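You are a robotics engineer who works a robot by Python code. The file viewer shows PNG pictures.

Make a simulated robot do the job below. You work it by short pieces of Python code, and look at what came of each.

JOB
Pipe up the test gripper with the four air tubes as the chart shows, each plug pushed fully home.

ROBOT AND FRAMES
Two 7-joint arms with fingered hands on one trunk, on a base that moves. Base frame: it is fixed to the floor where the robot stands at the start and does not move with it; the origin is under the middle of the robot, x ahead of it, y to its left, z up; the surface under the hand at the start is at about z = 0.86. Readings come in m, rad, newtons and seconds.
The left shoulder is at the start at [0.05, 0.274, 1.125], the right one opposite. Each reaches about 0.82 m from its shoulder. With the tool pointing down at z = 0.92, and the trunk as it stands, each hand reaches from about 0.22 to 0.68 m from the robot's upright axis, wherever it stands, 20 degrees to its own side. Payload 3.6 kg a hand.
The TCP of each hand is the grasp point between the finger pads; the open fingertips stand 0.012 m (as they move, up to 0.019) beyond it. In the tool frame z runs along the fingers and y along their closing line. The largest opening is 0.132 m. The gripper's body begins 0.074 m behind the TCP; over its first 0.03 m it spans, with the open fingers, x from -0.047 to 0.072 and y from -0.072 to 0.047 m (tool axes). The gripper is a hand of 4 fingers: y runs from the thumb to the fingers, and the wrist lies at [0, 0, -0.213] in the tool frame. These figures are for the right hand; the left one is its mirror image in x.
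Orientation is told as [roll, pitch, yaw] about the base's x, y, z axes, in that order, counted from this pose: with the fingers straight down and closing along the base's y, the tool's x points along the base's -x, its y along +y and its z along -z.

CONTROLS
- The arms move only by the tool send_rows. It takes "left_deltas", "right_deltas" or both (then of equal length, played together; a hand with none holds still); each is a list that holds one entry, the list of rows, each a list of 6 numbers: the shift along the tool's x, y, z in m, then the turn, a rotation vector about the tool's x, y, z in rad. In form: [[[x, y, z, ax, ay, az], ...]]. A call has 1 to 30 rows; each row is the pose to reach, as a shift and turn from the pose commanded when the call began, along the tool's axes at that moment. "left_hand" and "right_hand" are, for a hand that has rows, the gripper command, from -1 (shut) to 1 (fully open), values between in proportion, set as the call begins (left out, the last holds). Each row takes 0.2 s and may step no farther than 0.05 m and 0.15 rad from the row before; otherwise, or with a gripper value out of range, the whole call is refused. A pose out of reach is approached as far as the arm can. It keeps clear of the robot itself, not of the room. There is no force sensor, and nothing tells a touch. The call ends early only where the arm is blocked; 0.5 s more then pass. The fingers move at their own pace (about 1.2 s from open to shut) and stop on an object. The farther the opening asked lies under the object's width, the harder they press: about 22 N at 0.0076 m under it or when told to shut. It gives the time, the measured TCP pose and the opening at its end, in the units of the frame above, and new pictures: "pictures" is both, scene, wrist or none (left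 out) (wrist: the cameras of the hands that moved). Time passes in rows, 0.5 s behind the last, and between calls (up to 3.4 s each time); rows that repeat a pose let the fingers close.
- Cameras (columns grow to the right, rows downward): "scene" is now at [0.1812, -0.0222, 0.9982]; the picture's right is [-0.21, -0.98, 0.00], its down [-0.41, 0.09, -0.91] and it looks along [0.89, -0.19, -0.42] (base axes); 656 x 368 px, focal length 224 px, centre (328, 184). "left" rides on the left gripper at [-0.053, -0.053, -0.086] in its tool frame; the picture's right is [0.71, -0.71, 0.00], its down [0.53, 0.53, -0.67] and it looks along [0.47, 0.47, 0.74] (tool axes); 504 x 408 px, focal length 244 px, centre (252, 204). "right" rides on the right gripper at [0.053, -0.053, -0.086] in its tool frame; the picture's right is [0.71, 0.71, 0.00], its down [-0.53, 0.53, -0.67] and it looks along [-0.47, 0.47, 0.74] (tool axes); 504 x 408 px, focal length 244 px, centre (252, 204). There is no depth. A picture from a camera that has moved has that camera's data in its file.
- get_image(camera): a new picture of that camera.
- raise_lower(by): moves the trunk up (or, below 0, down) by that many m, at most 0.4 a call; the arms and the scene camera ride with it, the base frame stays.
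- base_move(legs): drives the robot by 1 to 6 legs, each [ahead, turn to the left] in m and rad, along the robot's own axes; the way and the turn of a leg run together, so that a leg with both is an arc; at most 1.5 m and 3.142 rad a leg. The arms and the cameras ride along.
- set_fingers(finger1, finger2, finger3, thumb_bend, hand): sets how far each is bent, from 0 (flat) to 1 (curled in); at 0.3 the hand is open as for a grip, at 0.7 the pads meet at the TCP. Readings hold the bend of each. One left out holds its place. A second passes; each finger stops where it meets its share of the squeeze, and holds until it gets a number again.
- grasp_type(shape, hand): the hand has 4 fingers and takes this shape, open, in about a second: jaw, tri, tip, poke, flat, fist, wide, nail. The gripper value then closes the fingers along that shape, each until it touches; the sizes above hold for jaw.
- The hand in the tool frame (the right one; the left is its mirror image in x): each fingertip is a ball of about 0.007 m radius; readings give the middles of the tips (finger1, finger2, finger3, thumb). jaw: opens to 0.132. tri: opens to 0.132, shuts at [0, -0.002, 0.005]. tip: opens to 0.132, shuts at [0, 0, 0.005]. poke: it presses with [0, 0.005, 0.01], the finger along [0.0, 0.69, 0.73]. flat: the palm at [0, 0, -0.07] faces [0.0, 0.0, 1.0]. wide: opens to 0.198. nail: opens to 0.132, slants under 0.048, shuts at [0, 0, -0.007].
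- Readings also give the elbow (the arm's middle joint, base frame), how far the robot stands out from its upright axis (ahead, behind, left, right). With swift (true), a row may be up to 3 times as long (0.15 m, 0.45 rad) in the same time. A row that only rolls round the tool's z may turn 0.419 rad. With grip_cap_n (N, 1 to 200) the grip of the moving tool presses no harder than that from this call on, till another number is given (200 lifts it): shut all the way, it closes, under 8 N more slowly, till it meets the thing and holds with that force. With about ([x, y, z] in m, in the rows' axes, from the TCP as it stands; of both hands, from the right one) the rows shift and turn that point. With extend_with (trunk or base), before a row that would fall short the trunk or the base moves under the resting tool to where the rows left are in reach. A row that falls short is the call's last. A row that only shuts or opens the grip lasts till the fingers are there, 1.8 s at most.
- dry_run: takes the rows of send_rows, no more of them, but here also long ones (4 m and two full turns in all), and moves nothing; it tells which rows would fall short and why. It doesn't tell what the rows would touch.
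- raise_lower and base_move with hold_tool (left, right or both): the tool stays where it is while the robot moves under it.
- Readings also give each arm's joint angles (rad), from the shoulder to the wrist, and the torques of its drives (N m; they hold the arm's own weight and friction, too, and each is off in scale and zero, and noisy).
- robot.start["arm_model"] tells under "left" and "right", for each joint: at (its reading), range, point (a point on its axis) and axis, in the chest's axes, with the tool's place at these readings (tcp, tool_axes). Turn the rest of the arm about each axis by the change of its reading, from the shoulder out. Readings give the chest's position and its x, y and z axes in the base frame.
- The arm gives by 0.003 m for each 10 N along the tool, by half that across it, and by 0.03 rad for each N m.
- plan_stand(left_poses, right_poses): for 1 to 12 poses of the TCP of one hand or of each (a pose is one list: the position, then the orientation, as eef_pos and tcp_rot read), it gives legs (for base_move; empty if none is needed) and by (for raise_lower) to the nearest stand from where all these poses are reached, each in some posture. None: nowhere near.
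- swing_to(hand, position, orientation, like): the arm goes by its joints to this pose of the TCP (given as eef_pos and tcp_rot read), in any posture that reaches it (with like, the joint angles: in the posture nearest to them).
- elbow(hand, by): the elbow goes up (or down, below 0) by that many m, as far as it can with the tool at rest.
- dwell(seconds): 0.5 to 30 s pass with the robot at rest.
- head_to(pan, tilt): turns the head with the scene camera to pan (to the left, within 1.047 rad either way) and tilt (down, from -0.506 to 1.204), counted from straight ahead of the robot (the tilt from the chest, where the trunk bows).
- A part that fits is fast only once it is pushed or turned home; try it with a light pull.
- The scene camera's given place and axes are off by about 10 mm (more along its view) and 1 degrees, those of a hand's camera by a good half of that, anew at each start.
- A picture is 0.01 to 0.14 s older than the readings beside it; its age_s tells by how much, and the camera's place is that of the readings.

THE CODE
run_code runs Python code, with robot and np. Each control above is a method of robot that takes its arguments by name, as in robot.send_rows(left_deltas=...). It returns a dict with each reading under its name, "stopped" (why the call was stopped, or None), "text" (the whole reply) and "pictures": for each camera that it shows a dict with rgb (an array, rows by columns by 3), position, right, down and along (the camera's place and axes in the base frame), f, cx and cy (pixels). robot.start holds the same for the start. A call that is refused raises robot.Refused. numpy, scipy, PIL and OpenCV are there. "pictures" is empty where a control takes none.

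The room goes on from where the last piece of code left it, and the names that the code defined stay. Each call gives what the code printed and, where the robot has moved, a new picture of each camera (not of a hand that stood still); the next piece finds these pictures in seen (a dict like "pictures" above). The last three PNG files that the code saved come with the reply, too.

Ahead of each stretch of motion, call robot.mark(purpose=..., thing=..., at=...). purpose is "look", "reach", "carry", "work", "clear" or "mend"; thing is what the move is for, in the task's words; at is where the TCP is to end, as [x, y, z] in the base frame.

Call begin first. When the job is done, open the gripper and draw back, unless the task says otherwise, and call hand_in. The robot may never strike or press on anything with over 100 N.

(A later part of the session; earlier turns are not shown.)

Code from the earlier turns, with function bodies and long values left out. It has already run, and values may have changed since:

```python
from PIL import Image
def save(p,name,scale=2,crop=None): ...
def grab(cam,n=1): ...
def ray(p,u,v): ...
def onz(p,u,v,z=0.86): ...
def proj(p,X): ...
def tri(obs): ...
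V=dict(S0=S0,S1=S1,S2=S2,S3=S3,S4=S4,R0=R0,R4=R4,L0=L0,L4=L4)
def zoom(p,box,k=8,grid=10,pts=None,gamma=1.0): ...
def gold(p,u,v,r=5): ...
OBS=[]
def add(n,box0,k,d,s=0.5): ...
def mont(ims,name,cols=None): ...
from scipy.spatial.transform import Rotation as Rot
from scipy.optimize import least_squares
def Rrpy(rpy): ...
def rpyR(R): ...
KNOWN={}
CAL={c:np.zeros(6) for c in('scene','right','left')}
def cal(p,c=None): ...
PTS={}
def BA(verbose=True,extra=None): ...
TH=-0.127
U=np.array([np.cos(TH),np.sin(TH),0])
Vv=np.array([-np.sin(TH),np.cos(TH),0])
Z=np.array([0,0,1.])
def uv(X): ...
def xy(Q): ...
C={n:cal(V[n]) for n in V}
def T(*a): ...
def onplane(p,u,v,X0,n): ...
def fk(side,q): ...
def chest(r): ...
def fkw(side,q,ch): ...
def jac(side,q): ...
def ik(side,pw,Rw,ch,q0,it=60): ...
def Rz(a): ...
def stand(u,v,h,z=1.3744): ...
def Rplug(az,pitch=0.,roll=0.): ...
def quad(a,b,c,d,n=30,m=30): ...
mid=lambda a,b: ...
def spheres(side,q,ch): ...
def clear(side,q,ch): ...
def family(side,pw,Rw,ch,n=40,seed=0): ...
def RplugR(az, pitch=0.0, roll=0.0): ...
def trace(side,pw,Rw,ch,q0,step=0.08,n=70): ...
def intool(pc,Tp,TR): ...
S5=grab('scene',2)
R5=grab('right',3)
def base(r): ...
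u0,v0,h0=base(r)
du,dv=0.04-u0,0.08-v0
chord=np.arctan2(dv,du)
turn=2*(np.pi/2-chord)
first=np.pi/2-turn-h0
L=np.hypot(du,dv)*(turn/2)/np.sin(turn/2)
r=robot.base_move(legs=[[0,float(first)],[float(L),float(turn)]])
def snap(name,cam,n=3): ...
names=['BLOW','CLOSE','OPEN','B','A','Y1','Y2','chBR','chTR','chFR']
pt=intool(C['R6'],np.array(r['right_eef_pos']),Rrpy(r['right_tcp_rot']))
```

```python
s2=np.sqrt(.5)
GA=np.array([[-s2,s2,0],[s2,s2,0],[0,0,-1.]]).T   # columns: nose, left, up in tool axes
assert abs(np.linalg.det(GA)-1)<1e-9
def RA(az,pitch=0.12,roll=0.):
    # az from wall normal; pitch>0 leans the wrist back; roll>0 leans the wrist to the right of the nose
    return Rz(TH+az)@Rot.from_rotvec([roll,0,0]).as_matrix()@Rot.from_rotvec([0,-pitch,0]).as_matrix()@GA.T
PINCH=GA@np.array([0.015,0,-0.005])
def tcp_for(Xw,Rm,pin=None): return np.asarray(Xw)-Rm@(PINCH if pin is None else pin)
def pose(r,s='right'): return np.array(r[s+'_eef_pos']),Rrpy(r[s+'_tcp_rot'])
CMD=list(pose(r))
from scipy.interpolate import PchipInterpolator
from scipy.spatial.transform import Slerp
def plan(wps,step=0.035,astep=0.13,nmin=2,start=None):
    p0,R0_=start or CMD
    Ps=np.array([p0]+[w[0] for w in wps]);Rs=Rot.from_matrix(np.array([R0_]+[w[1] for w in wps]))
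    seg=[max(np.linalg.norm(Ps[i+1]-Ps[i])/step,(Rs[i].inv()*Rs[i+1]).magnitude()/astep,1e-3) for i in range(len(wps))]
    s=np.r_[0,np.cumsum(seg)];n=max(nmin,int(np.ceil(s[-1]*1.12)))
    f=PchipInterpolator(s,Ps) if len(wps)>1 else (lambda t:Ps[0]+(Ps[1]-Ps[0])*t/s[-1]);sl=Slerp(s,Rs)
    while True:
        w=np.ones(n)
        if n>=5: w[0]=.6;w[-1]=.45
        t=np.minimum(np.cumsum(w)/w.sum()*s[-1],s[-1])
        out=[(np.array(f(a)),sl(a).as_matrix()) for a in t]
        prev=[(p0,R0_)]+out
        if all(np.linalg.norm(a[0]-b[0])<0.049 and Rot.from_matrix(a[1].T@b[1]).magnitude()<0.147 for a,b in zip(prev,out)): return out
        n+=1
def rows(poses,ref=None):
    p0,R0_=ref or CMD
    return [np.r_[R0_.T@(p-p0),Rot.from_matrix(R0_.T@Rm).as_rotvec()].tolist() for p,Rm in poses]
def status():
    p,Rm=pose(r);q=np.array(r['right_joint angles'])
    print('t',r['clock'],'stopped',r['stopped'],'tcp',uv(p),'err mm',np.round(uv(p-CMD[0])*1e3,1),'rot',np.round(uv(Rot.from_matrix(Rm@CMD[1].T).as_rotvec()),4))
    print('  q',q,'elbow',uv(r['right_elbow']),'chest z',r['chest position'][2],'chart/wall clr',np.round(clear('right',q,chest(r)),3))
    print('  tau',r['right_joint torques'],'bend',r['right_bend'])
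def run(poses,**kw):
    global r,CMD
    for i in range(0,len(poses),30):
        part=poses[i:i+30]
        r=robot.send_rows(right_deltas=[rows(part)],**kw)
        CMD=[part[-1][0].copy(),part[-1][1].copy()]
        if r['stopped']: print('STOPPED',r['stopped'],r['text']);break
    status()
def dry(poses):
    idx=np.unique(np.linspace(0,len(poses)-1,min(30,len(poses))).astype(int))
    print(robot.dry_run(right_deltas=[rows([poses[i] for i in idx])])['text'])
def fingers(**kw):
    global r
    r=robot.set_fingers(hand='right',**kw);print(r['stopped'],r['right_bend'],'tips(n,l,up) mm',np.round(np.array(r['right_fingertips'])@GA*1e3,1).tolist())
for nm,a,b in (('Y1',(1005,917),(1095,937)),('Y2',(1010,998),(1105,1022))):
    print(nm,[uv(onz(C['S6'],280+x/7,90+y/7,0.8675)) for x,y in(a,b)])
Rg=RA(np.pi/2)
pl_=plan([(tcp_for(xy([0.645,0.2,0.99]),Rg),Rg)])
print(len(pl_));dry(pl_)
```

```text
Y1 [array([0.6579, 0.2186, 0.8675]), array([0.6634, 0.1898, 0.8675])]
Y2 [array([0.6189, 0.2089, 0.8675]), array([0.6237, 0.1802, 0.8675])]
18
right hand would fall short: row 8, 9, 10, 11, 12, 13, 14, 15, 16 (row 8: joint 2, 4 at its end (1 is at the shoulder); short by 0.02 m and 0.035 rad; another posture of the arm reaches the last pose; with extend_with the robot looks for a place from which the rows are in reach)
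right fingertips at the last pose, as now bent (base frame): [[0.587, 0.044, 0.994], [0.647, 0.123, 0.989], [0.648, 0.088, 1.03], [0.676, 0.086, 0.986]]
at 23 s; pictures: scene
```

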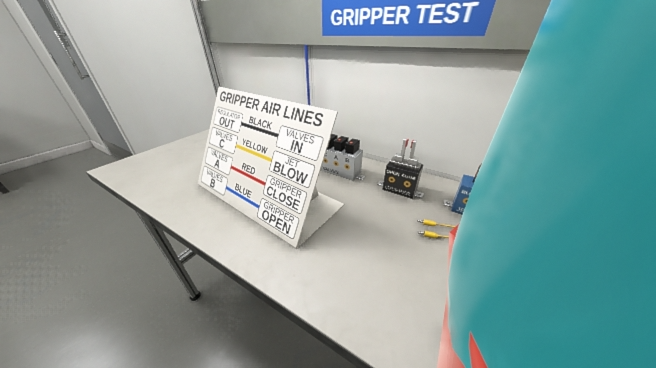

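```python
def mix(Ra,Rb,t): return Slerp([0,1],Rot.from_matrix(np.array([Ra,Rb])))(t).as_matrix()
def sim(poses,q0=None,ch=None,every=3):
    q=np.array(r['right_joint angles']) if q0 is None else q0;ch=ch or chest(r)
    for i,(p,Rm) in enumerate(poses):
        q,ok=ik('right',p,Rm,ch,q)
        if i%every==0 or i==len(poses)-1 or not ok: print(i,ok,np.round(q,2),np.round(uv(fkw('right',q,ch)[2][3]),3),np.round(clear('right',q,ch),3))
    return q
pl_=plan([(xy([0.56,0.40,1.31]),mix(CMD[1],Rg,.35)),(xy([0.655,0.27,1.15]),mix(CMD[1],Rg,.75)),(tcp_for(xy([0.64,0.2,0.98]),Rg),Rg)])
print(len(pl_));dry(pl_);sim(pl_)
```

```text
21
every row is in reach
right fingertips at the last pose, as now bent (base frame): [[0.582, 0.045, 0.984], [0.643, 0.123, 0.979], [0.643, 0.089, 1.02], [0.671, 0.086, 0.976]]
0 True [ 1.51  1.29 -0.71  2.04  2.1  -2.01 -0.29] [0.619 0.292 1.479] [0.317 6.    0.216]
3 True [ 1.23  1.6  -0.65  2.05  2.   -1.9  -0.57] [0.667 0.205 1.466] [ 0.305 30.     0.168]
6 True [ 0.98  1.85 -0.68  2.04  1.95 -1.65 -0.77] [0.677 0.133 1.482] [ 0.246 30.     0.158]
9 True [ 0.8   2.12 -0.87  2.11  1.98 -1.28 -0.89] [0.659 0.072 1.522] [ 0.196 30.     0.176]
12 True [ 0.7   2.31 -1.19  2.21  1.95 -0.89 -0.99] [0.634 0.037 1.553] [ 0.175 30.     0.188]
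15 True [ 0.57  2.28 -1.43  2.26  1.76 -0.55 -0.88] [0.639 0.046 1.549] [ 0.175 30.     0.181]
18 True [ 0.43  2.1  -1.6   2.24  1.14 -0.29 -0.3 ] [0.666 0.073 1.507] [ 0.198 30.     0.164]
20 True [ 0.49  1.97 -1.79  2.21  0.56 -0.28  0.27] [0.68  0.085 1.471] [ 0.217 29.     0.155]
at 23 s; pictures: scene
```

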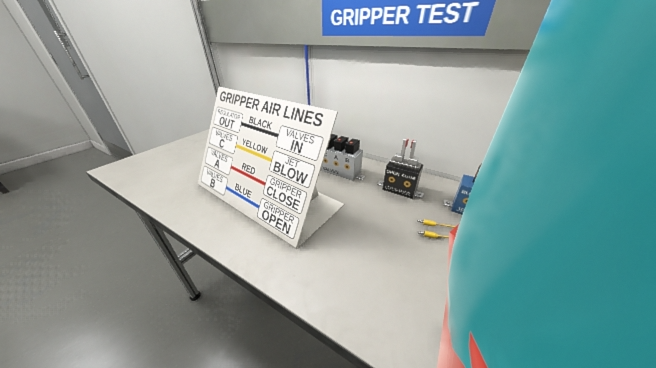

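```python
robot.mark(purpose="reach",thing="yellow tube plug",at=pl_[-1][0].tolist())
fingers(finger2=0.56,finger3=0.56,thumb_bend=0.07,finger1=0.07)
run(pl_)
print(r['right_fingertips'])
snap('R7','right');snap('S7','scene')
save(V['R7'],'a.png',2.5)
```

```text
None [0.07, 0.56, 0.76, 0.34] tips(n,l,up) mm [[-68.0, 67.4, 8.7], [21.1, 21.3, -5.5], [2.6, -3.0, 6.7], [-59.7, -59.1, 1.3]]
t 29.5 stopped None tcp [0.638  0.1869 0.9832] err mm [-2.   2.4  0. ] rot [ 0.0023 -0.0009  0.0013]
  q [ 0.665  1.974 -1.965  2.201  0.578 -0.279  0.241] elbow [0.6794 0.084  1.4738] chest z 1.3785 chart/wall clr [ 0.214 30.     0.158]
  tau [2.54, 9.74, 2.6, 0.25, 0.05, -0.04, 0.04] bend [0.07, 0.56, 0.56, 0.21]
[[0.0957, -0.0004, -0.0087], [0.0001, 0.03, 0.0055], [-0.0301, 0.0001, 0.0053], [0.0002, -0.0946, -0.0102]]
at 30 s; pictures: scene, right, a.png
```

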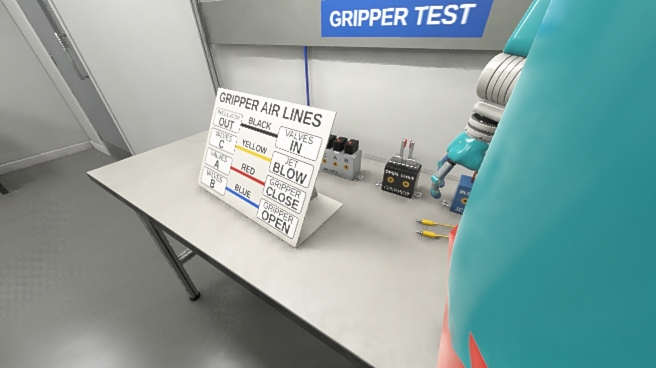

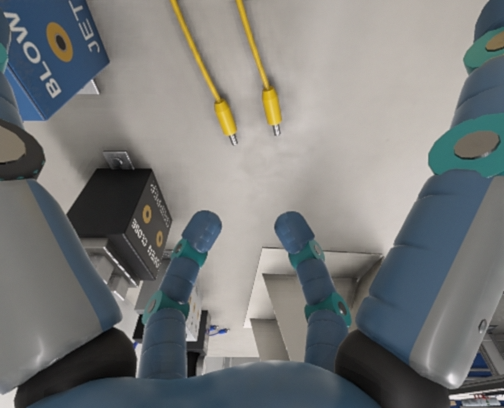

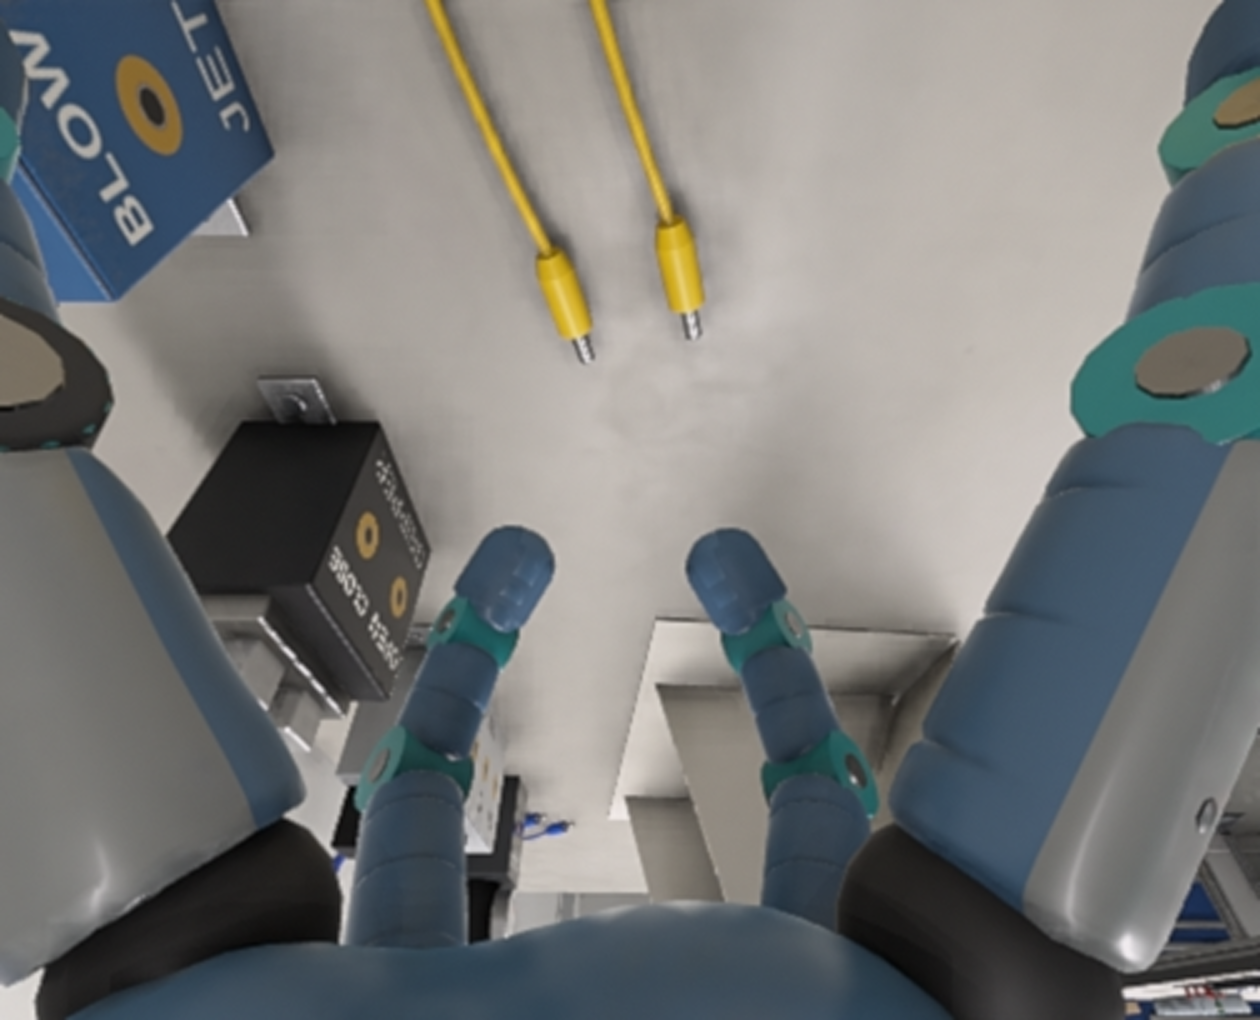

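```python
snap('R7','right',6)
C['R7']=cal(V['R7'])
zoom(V['R7'],(200,70,300,155),12).save('a.png')
mont([zoom(V['R7'],(30,0,120,130),7,pts=proj(C['R7'],[PTS['BLOW'],PTS['jetFL']])),zoom(V['R7'],(90,160,190,290),7,pts=proj(C['R7'],[PTS[f] for f in('CLOSE','OPEN','grFR','grFL')]))],'b.png')
zoom(V['R7'],(170,230,300,370),8,pts=proj(C['R7'],[PTS[f] for f in('chBR','B','IN')])).save('c.png')
```

```text
at 30 s; pictures: a.png, b.png, c.png
```

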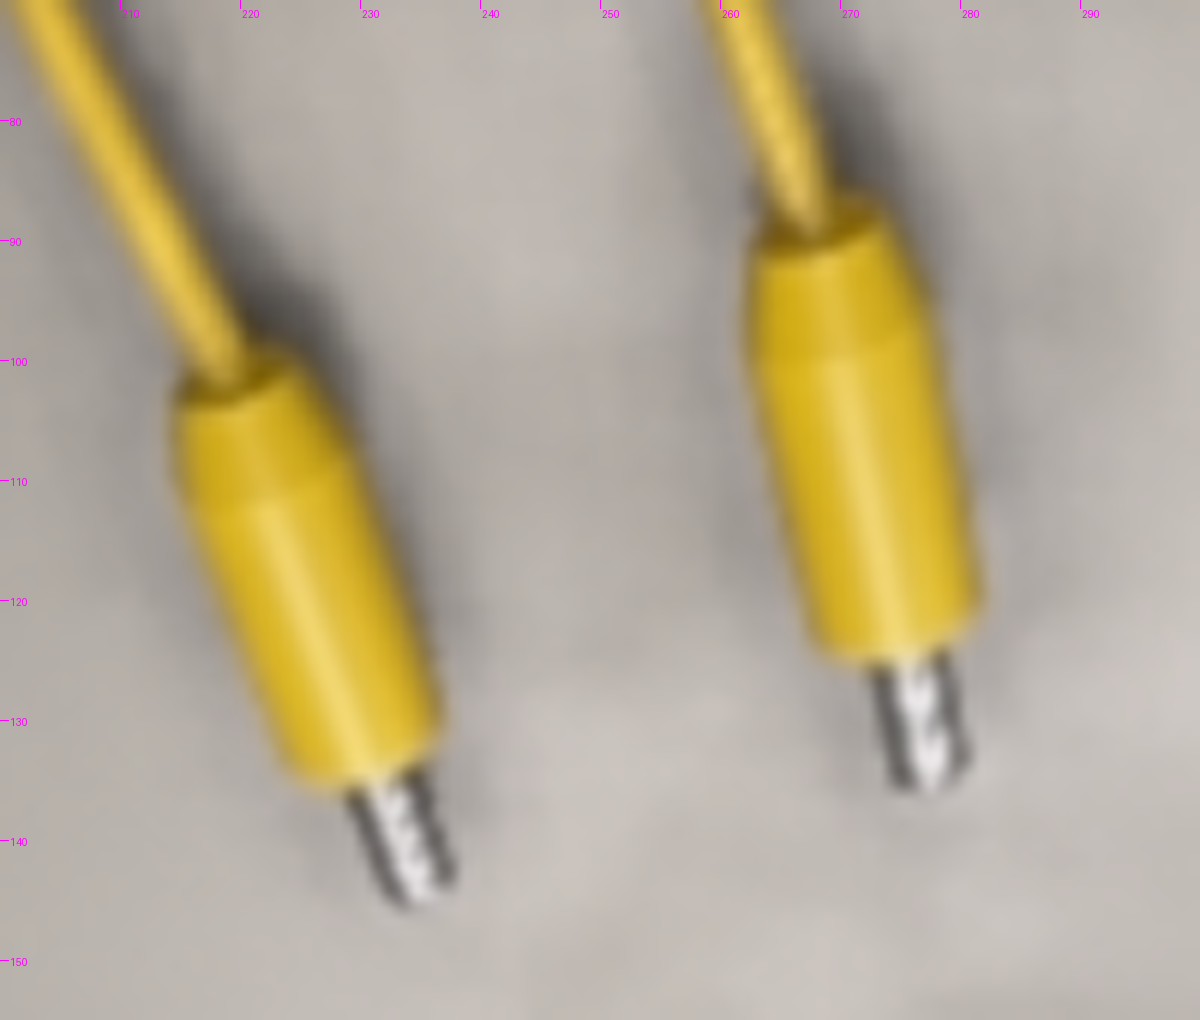

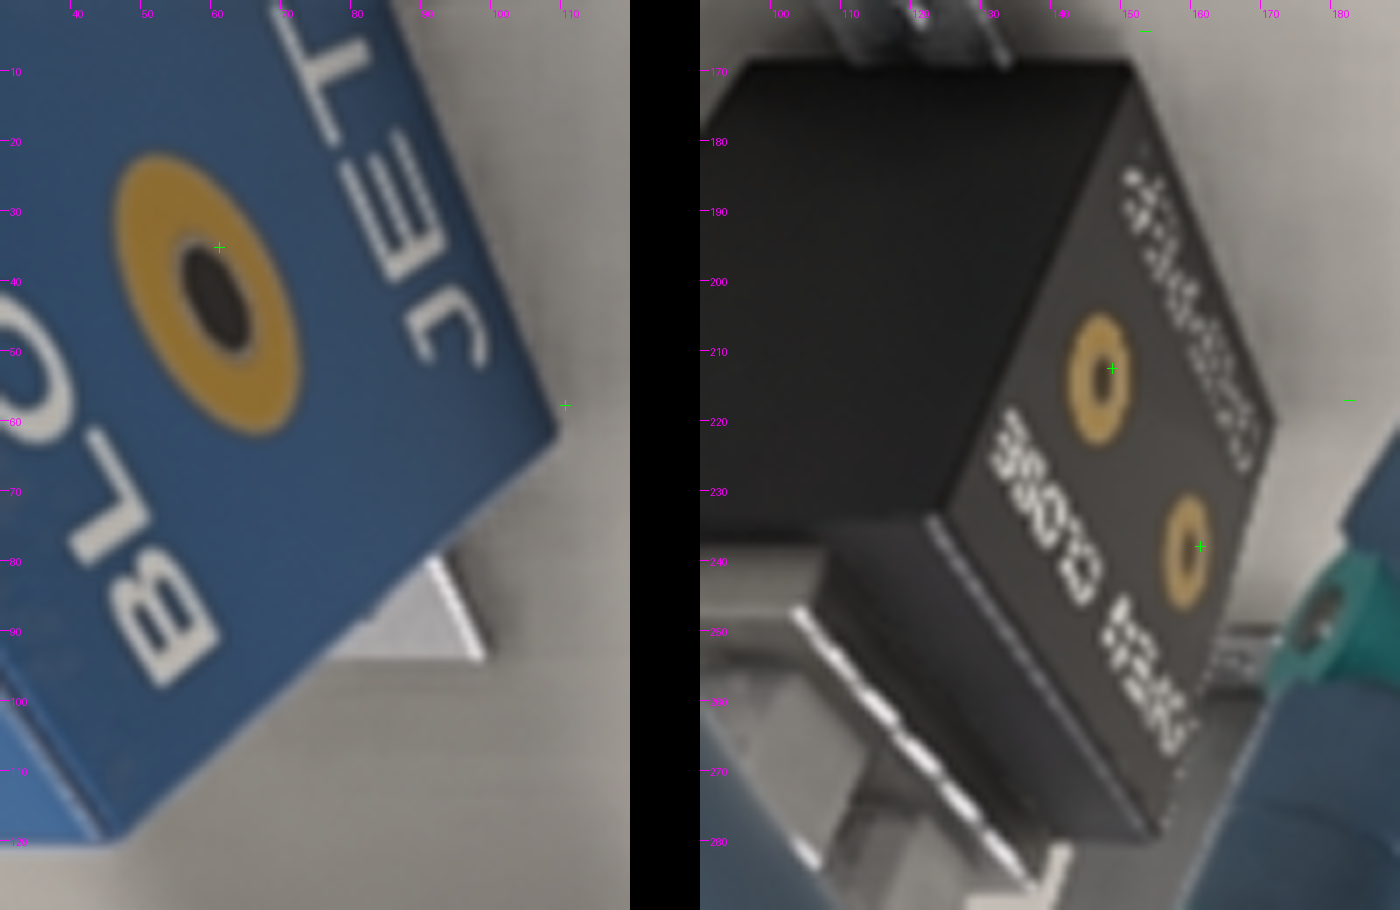

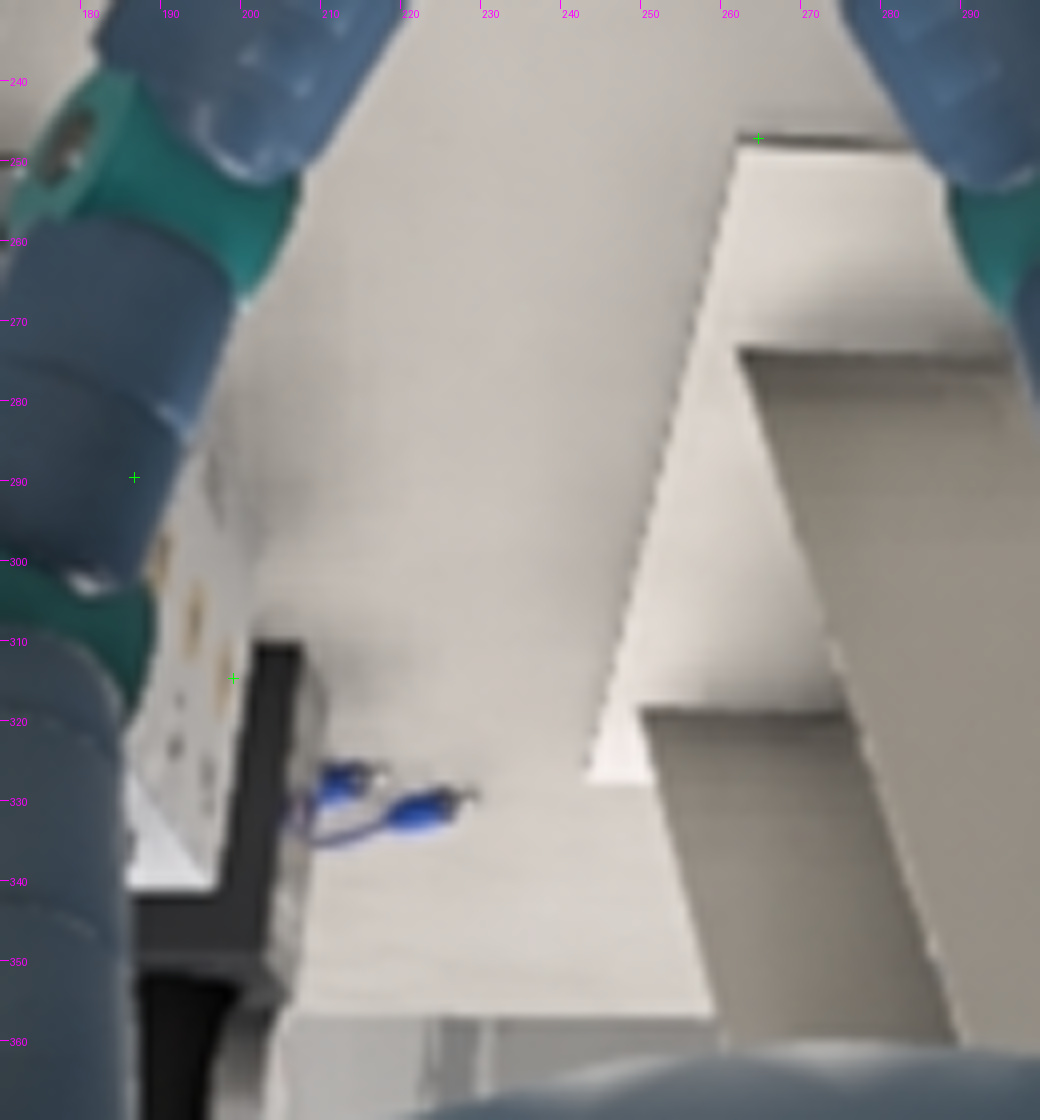

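```python
for n,rr in (('R0',robot.start),('R6',V['R6']['r']),('R7',V['R7']['r'])):
    q=intool(V[n],*pose(rr));print(n,q['position'],q['along'],q['right'])
from scipy.ndimage import map_coordinates
def rect(pc,X0,e1,e2,half=0.016,res=0.0002):
    t=np.arange(-half,half+1e-9,res);a,b=np.meshgrid(t,t)
    px=proj(pc,X0+a[...,None]*e1+b[...,None]*e2)
    im=np.stack([map_coordinates(pc['rgb'][...,c].astype(float),[px[...,1]-.5,px[...,0]-.5],order=3,mode='nearest') for c in range(3)],-1)
    return np.clip(im,0,255),a,b
def ring(n,f,guess=None,show=None,mask=None):
    """fit the outer edge of the gold ring in the port plane; returns pixel of its centre"""
    pc=cal(V[n]);X0=PTS[f].copy() if guess is None else onplane(pc,*guess,PTS[f],U)
    for it in range(3):
        ang=np.linspace(0,2*np.pi,72,endpoint=False);rad=np.arange(0.0065,0.0145,0.0001)
        Q=X0+rad[None,:,None]*(np.cos(ang)[:,None,None]*Vv+np.sin(ang)[:,None,None]*Z);px=proj(pc,Q)
        im=pc['rgb'].astype(float);gch=im[...,0]-im[...,2]
        G=map_coordinates(gch,[px[...,1]-.5,px[...,0]-.5],order=3,mode='nearest');Pp=[]
        for a,g in zip(ang,G):
            hi=g[:25].max();lo=np.median(g[-12:]);th=(hi+lo)/2;i0=g[:25].argmax();j=np.nonzero(g[i0:]<th)[0]
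            if hi-lo>25 and len(j) and (mask is None or mask(a)):
                j=j[0]+i0;rr=rad[j-1]+0.0001*(g[j-1]-th)/(g[j-1]-g[j]);Pp.append([rr*np.cos(a),rr*np.sin(a)])
        Pp=np.array(Pp)
        s=least_squares(lambda x:np.hypot(*(Pp-x[:2]).T)-x[2],[0,0,.0105],loss='cauchy',f_scale=0.0002,x_scale=1e-3)
        X0=X0+s.x[0]*Vv+s.x[1]*Z
    return proj(pc,X0),s.x[2],np.median(np.abs(s.fun)),len(Pp),uv(X0)
for f,gs in (('BLOW',(59.5,42)),('CLOSE',(147,214)),('OPEN',(159.4,239))):
    o=ring('R7',f,gs);print(f,o);OBS.append(('R7',f,*o[0],0.2))
add('R7',(30,0),7,dict(jetFL=(561,437)),0.5)
add('R7',(90,160),7,dict(grFR=(1132-700,60),grFL=(1277-700,422)),0.5)
add('R7',(170,230),8,dict(chBR=(737,140),C=(194,622),IN=(225,680)),0.6)
for f in('A','B','OPEN','CLOSE'):
    q=gold(V['S6'],*(proj(C['S6'],PTS[f])+[1,0]),4.5);OBS.append(('S6',f,*q,0.3))
add('S6',(280,90),7,dict(chBR=(450,799),chTR=(405,147),jetFL=(1201,846),grFL=(717,697),grFR=(931,762)),0.6)
OBS[:]=[o for o in OBS if not(o[1] in('grFL','grFR') and o[0] in('S0','S1'))]
def flat(X):
    ports=[f for f in('BLOW','CLOSE','OPEN','B','A','C','IN','OUT') if f in X];Q=np.array([X[f] for f in ports])
    A_=np.c_[np.ones(len(Q)),Q[:,1]];fit=A_@np.linalg.lstsq(A_,Q[:,0],rcond=None)[0]
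    g=np.array([X[f][2] for f in('jetFL','jetFR','grFL','grFR') if f in X])
    return np.r_[(Q[:,2]-Q[:,2].mean())/0.0001,(Q[:,0]-fit)/0.0002,(g-g.mean())/0.0005]
BA(extra=flat)
```

```text
R0 [ 0.0538 -0.0542 -0.0864] [-0.4725  0.4717  0.7445] [0.7069 0.7074 0.0004]
R6 [ 0.0531 -0.0531 -0.0857] [-0.4723  0.4732  0.7437] [ 0.7068  0.7074 -0.0012]
R7 [ 0.0524 -0.0537 -0.0862] [-0.4712  0.4716  0.7454] [ 0.7068  0.7075 -0.001 ]
BLOW (array([60.4887, 42.7849]), np.float64(0.008770239111224392), np.float64(6.88986926973929e-05), 72, array([0.7416, 0.146 , 0.9074]))
CLOSE (array([147.3156, 214.3134]), np.float64(0.00952653020579672), np.float64(0.0005679744885587305), 72, array([0.7414, 0.2892, 0.9074]))
OPEN (array([159.7136, 238.8021]), np.float64(0.010015163663414255), np.float64(0.0004677805048927961), 72, array([0.7412, 0.3312, 0.9076]))
L0 rms 0.22 []
L4 rms 0.30 []
R0 rms 0.19 []
R4 rms 0.33 []
R7 rms 0.11 []
S0 rms 0.34 []
S1 rms 0.30 []
S2 rms 0.57 []
S3 rms 0.46 [('chTL', [1.6, -0.1])]
S4 rms 0.24 []
S6 rms 0.21 []
scene [ 0.0015  0.0031  0.0059  0.0257 -0.0032  0.0059] [0.0005 0.0006 0.0005 0.0013 0.0015 0.0008]
right [ 0.0019  0.0002  0.0028  0.0101 -0.0083 -0.0033] [0.0014 0.0008 0.0009 0.0014 0.0017 0.002 ]
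left [-0.0003  0.0033 -0.0099 -0.0029  0.0018 -0.0064] [0.002  0.002  0.0023 0.0036 0.0035 0.0034]
A [0.8036 0.4212 0.9039] [0.0017 0.0012 0.0007]
B [0.7985 0.3817 0.9039] [0.0016 0.0011 0.0007]
BLOW [0.7553 0.049  0.9039] [0.0015 0.0008 0.0007]
C [0.8088 0.4611 0.9039] [0.0017 0.0013 0.0007]
CLOSE [0.7744 0.1958 0.9039] [0.0015 0.0008 0.0007]
IN [0.8139 0.5006 0.9039] [0.0018 0.0014 0.0007]
K1 [ 0.5668 -0.3188  0.8656] [0.0017 0.0012 0.0012]
K2 [ 0.5718 -0.3584  0.8661] [0.0018 0.0014 0.0013]
OPEN [0.78   0.2393 0.9039] [0.0015 0.0009 0.0007]
R1 [ 0.6201 -0.44    0.8652] [0.0127 0.0106 0.0043]
R2 [ 0.5826 -0.4548  0.8653] [0.0111 0.0105 0.0041]
Y1 [0.68   0.1238 0.8675] [0.0022 0.001  0.0012]
Y2 [0.6411 0.1183 0.8668] [0.002  0.001  0.0012]
bBL [0.4434 0.0335 0.8846] [0.0012 0.0005 0.0008]
bBR [ 0.438  -0.0639  0.8843] [0.0013 0.0006 0.0008]
bFL [0.4038 0.0355 0.885 ] [0.0012 0.0005 0.0008]
bFR [ 0.3989 -0.0612  0.8839] [0.0012 0.0005 0.0008]
chBR [0.6724 0.3419 0.8606] [0.0016 0.0013 0.0011]
chFL [0.5821 0.7968 0.859 ] [0.0073 0.0128 0.0043]
chFR [0.4868 0.3838 0.863 ] [0.0021 0.0023 0.002 ]
chTL [0.7175 0.7568 1.1249] [0.0081 0.01   0.0017]
chTR [0.6318 0.35   1.1253] [0.0019 0.0014 0.001 ]
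corner [0.481  1.2184 0.8584] [0.0066 0.0228 0.0053]
grFL [0.7834 0.2607 0.8605] [0.0018 0.0015 0.0011]
grFR [0.7722 0.173  0.8606] [0.0017 0.0012 0.0011]
jetFL [0.7589 0.0728 0.8604] [0.0016 0.0008 0.001 ]
jetFR [0.7545 0.0237 0.8605] [0.0021 0.001  0.001 ]
noz [0.7616 0.0482 1.0089] [0.0031 0.001  0.001 ]
sgBL [0.9794 0.5449 1.2459] [0.0115 0.007  0.0025]
sgBR [0.9194 0.1084 1.2459] [0.0043 0.0018 0.0014]
sgTL [0.9805 0.5457 1.3358] [0.0106 0.0064 0.0031]
vFR [0.8017 0.3572 0.8591] [0.0067 0.004  0.0025]
vTB [0.8534 0.3501 0.9435] [0.0054 0.0031 0.0017]
vTL [0.8136 0.5195 0.9447] [0.0057 0.0051 0.0017]
vTR [0.7925 0.354  0.9451] [0.0051 0.0034 0.0017]
yBL [ 0.6065 -0.0577  0.8855] [0.0017 0.0008 0.0009]
yBR [ 0.5849 -0.152   0.8844] [0.0016 0.0009 0.0009]
yFL [ 0.5689 -0.0485  0.8841] [0.0016 0.0007 0.0009]
yFR [ 0.546  -0.1426  0.8849] [0.0015 0.0008 0.0009]
at 30 s; pictures: none, as the robot has not moved
```

```python
C={n:cal(V[n]) for n in V}
for f in ['BLOW','CLOSE','OPEN','B','A','C','IN','chTR','chBR']: print(f,uv(PTS[f]))
pc=C['R7'];zt=0.8603
def zz(x,y,z=zt+0.0065): return uv(onz(pc,200+x/12,70+y/12,z))
for nm,pts in dict(Y2=[(815,225),(840,335),(898,617),(930,772)],Y1=[(235,377),(268,475),(364,742),(421,890)]).items():
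    Q=np.array([zz(*q) for q in pts]);print(nm,Q,np.linalg.norm(np.diff(Q,axis=0),axis=1),np.degrees(np.arctan2(*(Q[3]-Q[0])[[1,0]])))
print('dia',np.linalg.norm(zz(778,480)-zz(958,440)),'stem',np.linalg.norm(zz(879,720)-zz(963,702)),'tube',np.linalg.norm(zz(728,85)-zz(793,68)),'tail',np.linalg.norm(zz(750,243)-zz(882,210)))
im,a,b=rect(pc,PTS['BLOW'],-Vv,-Z,0.012,0.00004);Image.fromarray(im.astype(np.uint8)).save('a.png')
for nm,(x,y) in dict(gus1=(737,348),gus2=(640,708),chBL=(585,782)).items(): print(nm,uv(onz(pc,170+x/8,230+y/8,0.863)))
for nm,(x,y) in dict(b1=(338,783),b1tip=(385,775),b2=(420,810),b2tip=(478,795)).items(): print(nm,uv(onz(pc,170+x/8,230+y/8,0.867)))
```

```text
BLOW [0.7431 0.1443 0.9039]
CLOSE [0.7433 0.2923 0.9039]
OPEN [0.7434 0.3362 0.9039]
B [0.7437 0.4797 0.9039]
A [0.7438 0.5196 0.9039]
C [0.7439 0.5598 0.9039]
IN [0.744  0.5997 0.9039]
chTR [0.5824 0.4272 1.1253]
chBR [0.6237 0.4243 0.8606]
Y2 [[0.6266 0.1851 0.8668]
 [0.6246 0.1923 0.8668]
 [0.6194 0.2125 0.8668]
 [0.6162 0.225  0.8668]] [0.0074 0.0209 0.0129] 104.54889549351256
Y1 [[0.6648 0.1951 0.8668]
 [0.6632 0.202  0.8668]
 [0.6581 0.2226 0.8668]
 [0.6546 0.2354 0.8668]] [0.007  0.0212 0.0133] 104.21156463036459
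dia 0.01240928904396068 stem 0.006192617120353857 tube 0.004105900486912766 tail 0.008617275397274266
gus1 [0.622  0.5062 0.863 ]
gus2 [0.6457 0.7576 0.863 ]
chBL [0.6656 0.8395 0.863 ]
b1 [0.7497 0.8279 0.867 ]
b1tip [0.7325 0.818  0.867 ]
b2 [0.7246 0.8606 0.867 ]
b2tip [0.7027 0.8411 0.867 ]
at 30 s; pictures: a.png
```

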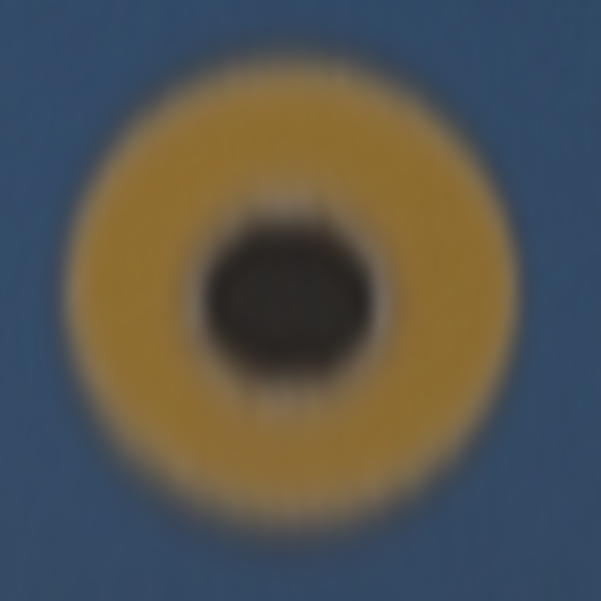

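```python
pt=intool(C['R7'],*pose(r));print(pt['position'],pt['position']@GA)
print(proj(pt,np.array(r['right_fingertips'])[1:3]))
zoom(V['R7'],(130,195,370,345),6,pts=proj(pt,np.array(r['right_fingertips'])[1:3])).save('a.png')
for nm,(a,b),n in (('f3 dip',(443,620),[0,-1,0]),('f3 pip',(378,765),[0,-1,0]),('f2 dip',(795,625),[1,0,0]),('f2 pip',(856,770),[1,0,0])):
    n=np.array(n,float);print(nm,onplane(pt,a/2.5,b/2.5,0.008*n,n),onplane(pt,a/2.5,b/2.5,0.007*n,n))
Y1=dict(sh=np.array([0.6581,0.2226,0.8666]),az=np.radians(104.2));Y2=dict(sh=np.array([0.6194,0.2125,0.8666]),az=np.radians(104.5))
tips=np.array(r['right_fingertips'])
for Y in(Y1,Y2):
    Rg=RA(Y['az'],0.15);pp=Y['sh']-0.021*np.array([np.cos(Y['az']),np.sin(Y['az']),0])+[0,0,0.001]
    tp=tcp_for(xy(pp),Rg,GA@[0.0132,0,-0.005]);print(uv(tp),uv(tp+tips@Rg.T))
```

```text
[ 0.0523 -0.0509 -0.0842] [-0.0729  0.001   0.0842]
[[292.2218 225.9838]
 [212.1777 226.296 ]]
f3 dip [-0.0469 -0.008  -0.0044] [-0.0492 -0.007  -0.0026]
f3 pip [-0.056  -0.008  -0.0322] [-0.0585 -0.007  -0.031 ]
f2 dip [ 0.008   0.0366 -0.0111] [ 0.007   0.0385 -0.0094]
f2 pip [ 0.008   0.0455 -0.0362] [ 0.007   0.0477 -0.0351]
[0.6666 0.1889 0.8706] [[0.6181 0.1059 0.869 ]
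 [0.6407 0.2047 0.8683]
 [0.6818 0.2153 0.8685]
 [0.748  0.1395 0.8706]]
[0.6281 0.1788 0.8706] [[0.58   0.0956 0.869 ]
 [0.6021 0.1945 0.8683]
 [0.6432 0.2053 0.8685]
 [0.7097 0.1299 0.8706]]
at 30 s; pictures: a.png
```

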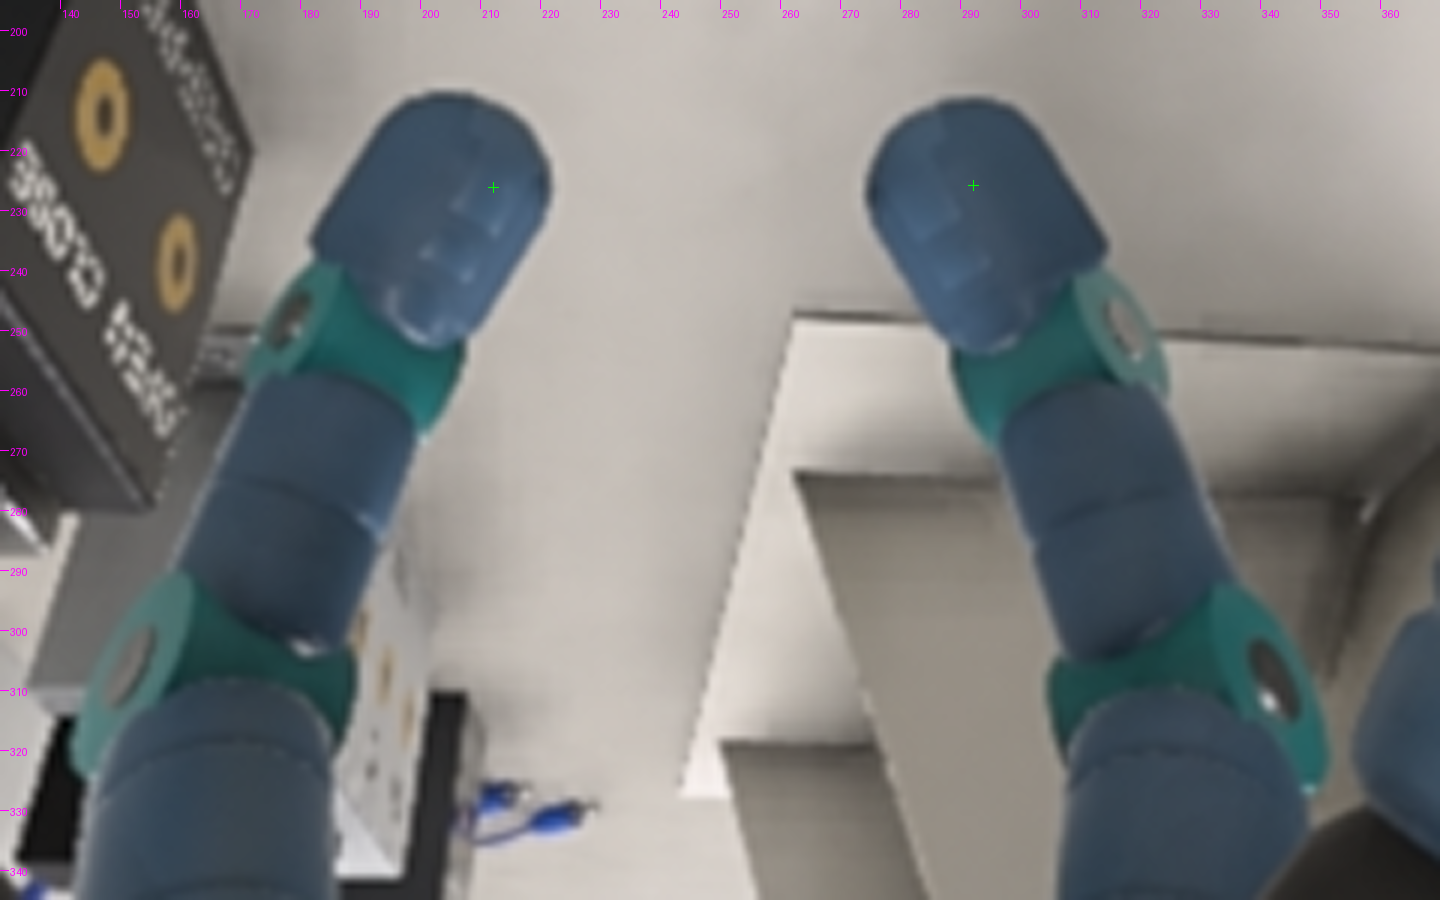

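```python
NOM=dict(position=np.array([0.0532,-0.0534,-0.0860]),right=np.array([s2,s2,0]),along=np.array([-0.4721,0.4721,0.7445]),f=V['R0']['f'],cx=252.,cy=204.,cam='right')
NOM['along']/=np.linalg.norm(NOM['along']);NOM['down']=np.cross(NOM['along'],NOM['right'])
MIR=np.array([[0,-1,0],[-1,0,0],[0,0,1.]])
SYM=[((130+288/6,195+316/6),(130+1122/6,195+326/6),0.5),((130+130/6,195+663/6),(130+1274/6,195+680/6),0.5),((205.7,226.3),(290.6,227.2),0.7),((205/2.5,202/2.5),(1007/2.5,205/2.5),2.0)]
def symres(c):
    pc=cal(NOM,c);out=[]
    for a,b,s in SYM:
        o1,d1=ray(pc,*a);o2,d2=ray(pc,*b);o2=MIR@o2;d2=MIR@d2
        # mirrored rays have nearly the same origin: compare where they are at the fingers' range
        rng=0.125 if a[0]>100 else 0.11
        e=(o1+d1*rng)-(o2+d2*rng);e-=d1*(e@d1);out+=list(e/(s*rng/244))
    e=proj(pc,np.array([[-0.0312,0,0.004],[0,0.0312,0.004]]))-np.array([[205.7,226.3],[290.6,227.2]])
    return np.r_[out,e.ravel()/2.0]
def BA(verbose=True,extra=flat,only=None):
    names=sorted({o[1] for o in OBS if o[1] not in KNOWN and sum(q[1]==o[1] for q in OBS)>1})
    obs=[o for o in OBS if o[1] in KNOWN or o[1] in names]
    views=sorted({o[0] for o in obs})
    X0=[PTS[f] if f in PTS else tri([(cal(V[o[0]]),o[2],o[3]) for o in obs if o[1]==f])[0] for f in names]
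    cams=list(CAL);nv=len(views)
    x0=np.r_[np.concatenate([CAL[c] for c in cams]),np.zeros(6*nv),np.ravel(X0)]
    sig=np.r_[[.007,.007,.012,.015,.015,.015],[.004,.004,.007,.008,.008,.008]*2]
    byv={v:[o for o in obs if o[0]==v] for v in views}
    PX={v:np.array([a[2:4] for a in byv[v]]) for v in views};SG={v:np.array([a[4] for a in byv[v]])[:,None] for v in views}
    def res(x,show=False):
        X=dict(zip(names,x[18+6*nv:].reshape(-1,3)));X.update(KNOWN)
        out=[x[:18]/sig,(x[18:18+6*nv].reshape(-1,6)/[.0005,.0005,.0005,.001,.001,.001]).ravel(),symres(x[6:12])]
        for i,v in enumerate(views):
            ci=cams.index(V[v]['cam']);q=cal(V[v],x[ci*6:ci*6+6]+x[18+6*i:24+6*i])
            o=byv[v];e=proj(q,np.array([X[a[1]] for a in o]))-PX[v]
            out.append((e/SG[v]).ravel())
            if show and (only is None or v[0]=='R'):
                print(v,'rms %.2f'%np.sqrt((e**2).mean()),np.round(x[18+6*i:24+6*i]*1e3,1),[(a[1],np.round(b,1).tolist()) for a,b in zip(o,e) if np.abs(b).max()>2*a[4]])
        if extra: out.append(extra(X))
        return np.concatenate(out)
    s=least_squares(res,x0,loss='soft_l1',f_scale=1.5,x_scale=0.001,max_nfev=25)
    for i,c in enumerate(cams): CAL[c]=s.x[i*6:i*6+6]
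    PTS.update(zip(names,s.x[18+6*nv:].reshape(-1,3)))
    for i,v in enumerate(views): C[v]=cal(V[v],CAL[V[v]['cam']]+s.x[18+6*i:24+6*i])
    if verbose:
        res(s.x,True);print('sym',np.round(symres(CAL['right']),1))
        Cv=np.sqrt(np.diag(np.linalg.inv(s.jac.T@s.jac)))
        for i,c in enumerate(cams[:2]): print(c,CAL[c],Cv[i*6:i*6+6])
        for j,f in enumerate(names):
            if only is None or f in only: print(f,uv(PTS[f]),Cv[18+6*nv+3*j:21+6*nv+3*j])
KEY=['BLOW','CLOSE','OPEN','B','A','C','IN','OUT','jetFL','grFR','noz','chTR']
BA(only=KEY)
pc=C['R7']
for nm,pts in dict(Y2=[(815,225),(898,617),(930,772)],Y1=[(235,377),(364,742),(421,890)]).items():
    Q=np.array([zz(*q) for q in pts]);print(nm,Q,np.degrees(np.arctan2(*(Q[2]-Q[0])[[1,0]])))
print(cal(NOM)['position']@GA)
```

```text
R0 rms 0.19 [-0.4  0.   0.2  0.4 -0.6  0. ] []
R4 rms 0.33 [ 0.1  0.1  0.1 -0.5  0.4  0.3] []
R7 rms 0.12 [ 0.1 -0.6 -0.4  0.4  0.2  0.1] []
sym [ 0.3 -0.9  0.9  0.6 -0.3  1.5  0.8  0.5  0.5 -1.2 -2.2 -1.4  0.3  0.9 -0.4  0.7]
scene [ 0.0015  0.0029  0.0058  0.0256 -0.004   0.0058] [0.0005 0.0007 0.0004 0.0014 0.0015 0.0008]
right [ 0.0034  0.0009  0.003   0.0104 -0.0095 -0.0056] [0.0002 0.0007 0.0009 0.0013 0.0015 0.0016]
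A [0.7423 0.519  0.9044] [0.0011 0.0012 0.0007]
B [0.7422 0.4793 0.9044] [0.001  0.0011 0.0007]
BLOW [0.7419 0.1445 0.9044] [0.0007 0.0007 0.0007]
C [0.7423 0.5592 0.9044] [0.0012 0.0013 0.0007]
CLOSE [0.742  0.2923 0.9044] [0.0008 0.0008 0.0007]
IN [0.7423 0.599  0.9044] [0.0012 0.0014 0.0007]
OPEN [0.7421 0.3361 0.9044] [0.0008 0.0009 0.0007]
chTR [0.5815 0.427  1.1255] [0.0017 0.0014 0.001 ]
grFR [0.7429 0.2695 0.8611] [0.0011 0.0012 0.001 ]
jetFL [0.7425 0.1685 0.861 ] [0.0009 0.0008 0.0009]
noz [0.7484 0.1446 1.0091] [0.0028 0.001  0.001 ]
Y2 [[0.6253 0.1849 0.8668]
 [0.6181 0.2122 0.8668]
 [0.6149 0.2248 0.8668]] 104.59221036191624
Y1 [[0.6636 0.195  0.8668]
 [0.6568 0.2224 0.8668]
 [0.6533 0.2352 0.8668]] 104.2701698702294
[-0.0727  0.0033  0.0844]
at 30 s; pictures: none, as the robot has not moved
```

```python
CMD=list(pose(r))
ZT=0.8608;PR=0.00625
PIN=GA@np.array([0.0132,0,-0.005])
def dirv(az): return np.array([np.cos(az),np.sin(az),0])
def grasp_pose(sh,az,pitch=0.15,back=0.020,h=0.0075):
    Rg=RA(az,pitch);pp=np.array([sh[0],sh[1],ZT+h])-back*dirv(az)
    return tcp_for(xy(pp),Rg,PIN),Rg
gp,Rg=grasp_pose([0.6181,0.2122],np.radians(104.6))
robot.mark(purpose="reach",thing="yellow tube plug",at=gp.tolist())
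run(plan([(gp+[0,0,0.028],Rg)],step=0.025))
snap('R8','right',5);C['R8']=cal(V['R8'])
print(intool(V['R8'],*pose(r))['position'])
zoom(V['R8'],(150,110,330,260),7).save('a.png')
save(V['R8'],'b.png',2.5)
```

```text
t 30.8 stopped None tcp [0.627  0.1791 0.9002] err mm [ 0.4 -0.4  0.9] rot [-0.0029 -0.0012  0.0012]
  q [ 0.436  1.695 -1.878  2.002 -0.127 -0.265  0.717] elbow [0.6892 0.1188 1.3942] chest z 1.3785 chart/wall clr [ 0.238 29.     0.144]
  tau [2.5, 11.34, 1.8, 0.72, 0.08, -0.1, 0.06] bend [0.07, 0.56, 0.56, 0.21]
[ 0.0545 -0.0536 -0.0859]
at 31 s; pictures: scene, right, a.png, b.png
```

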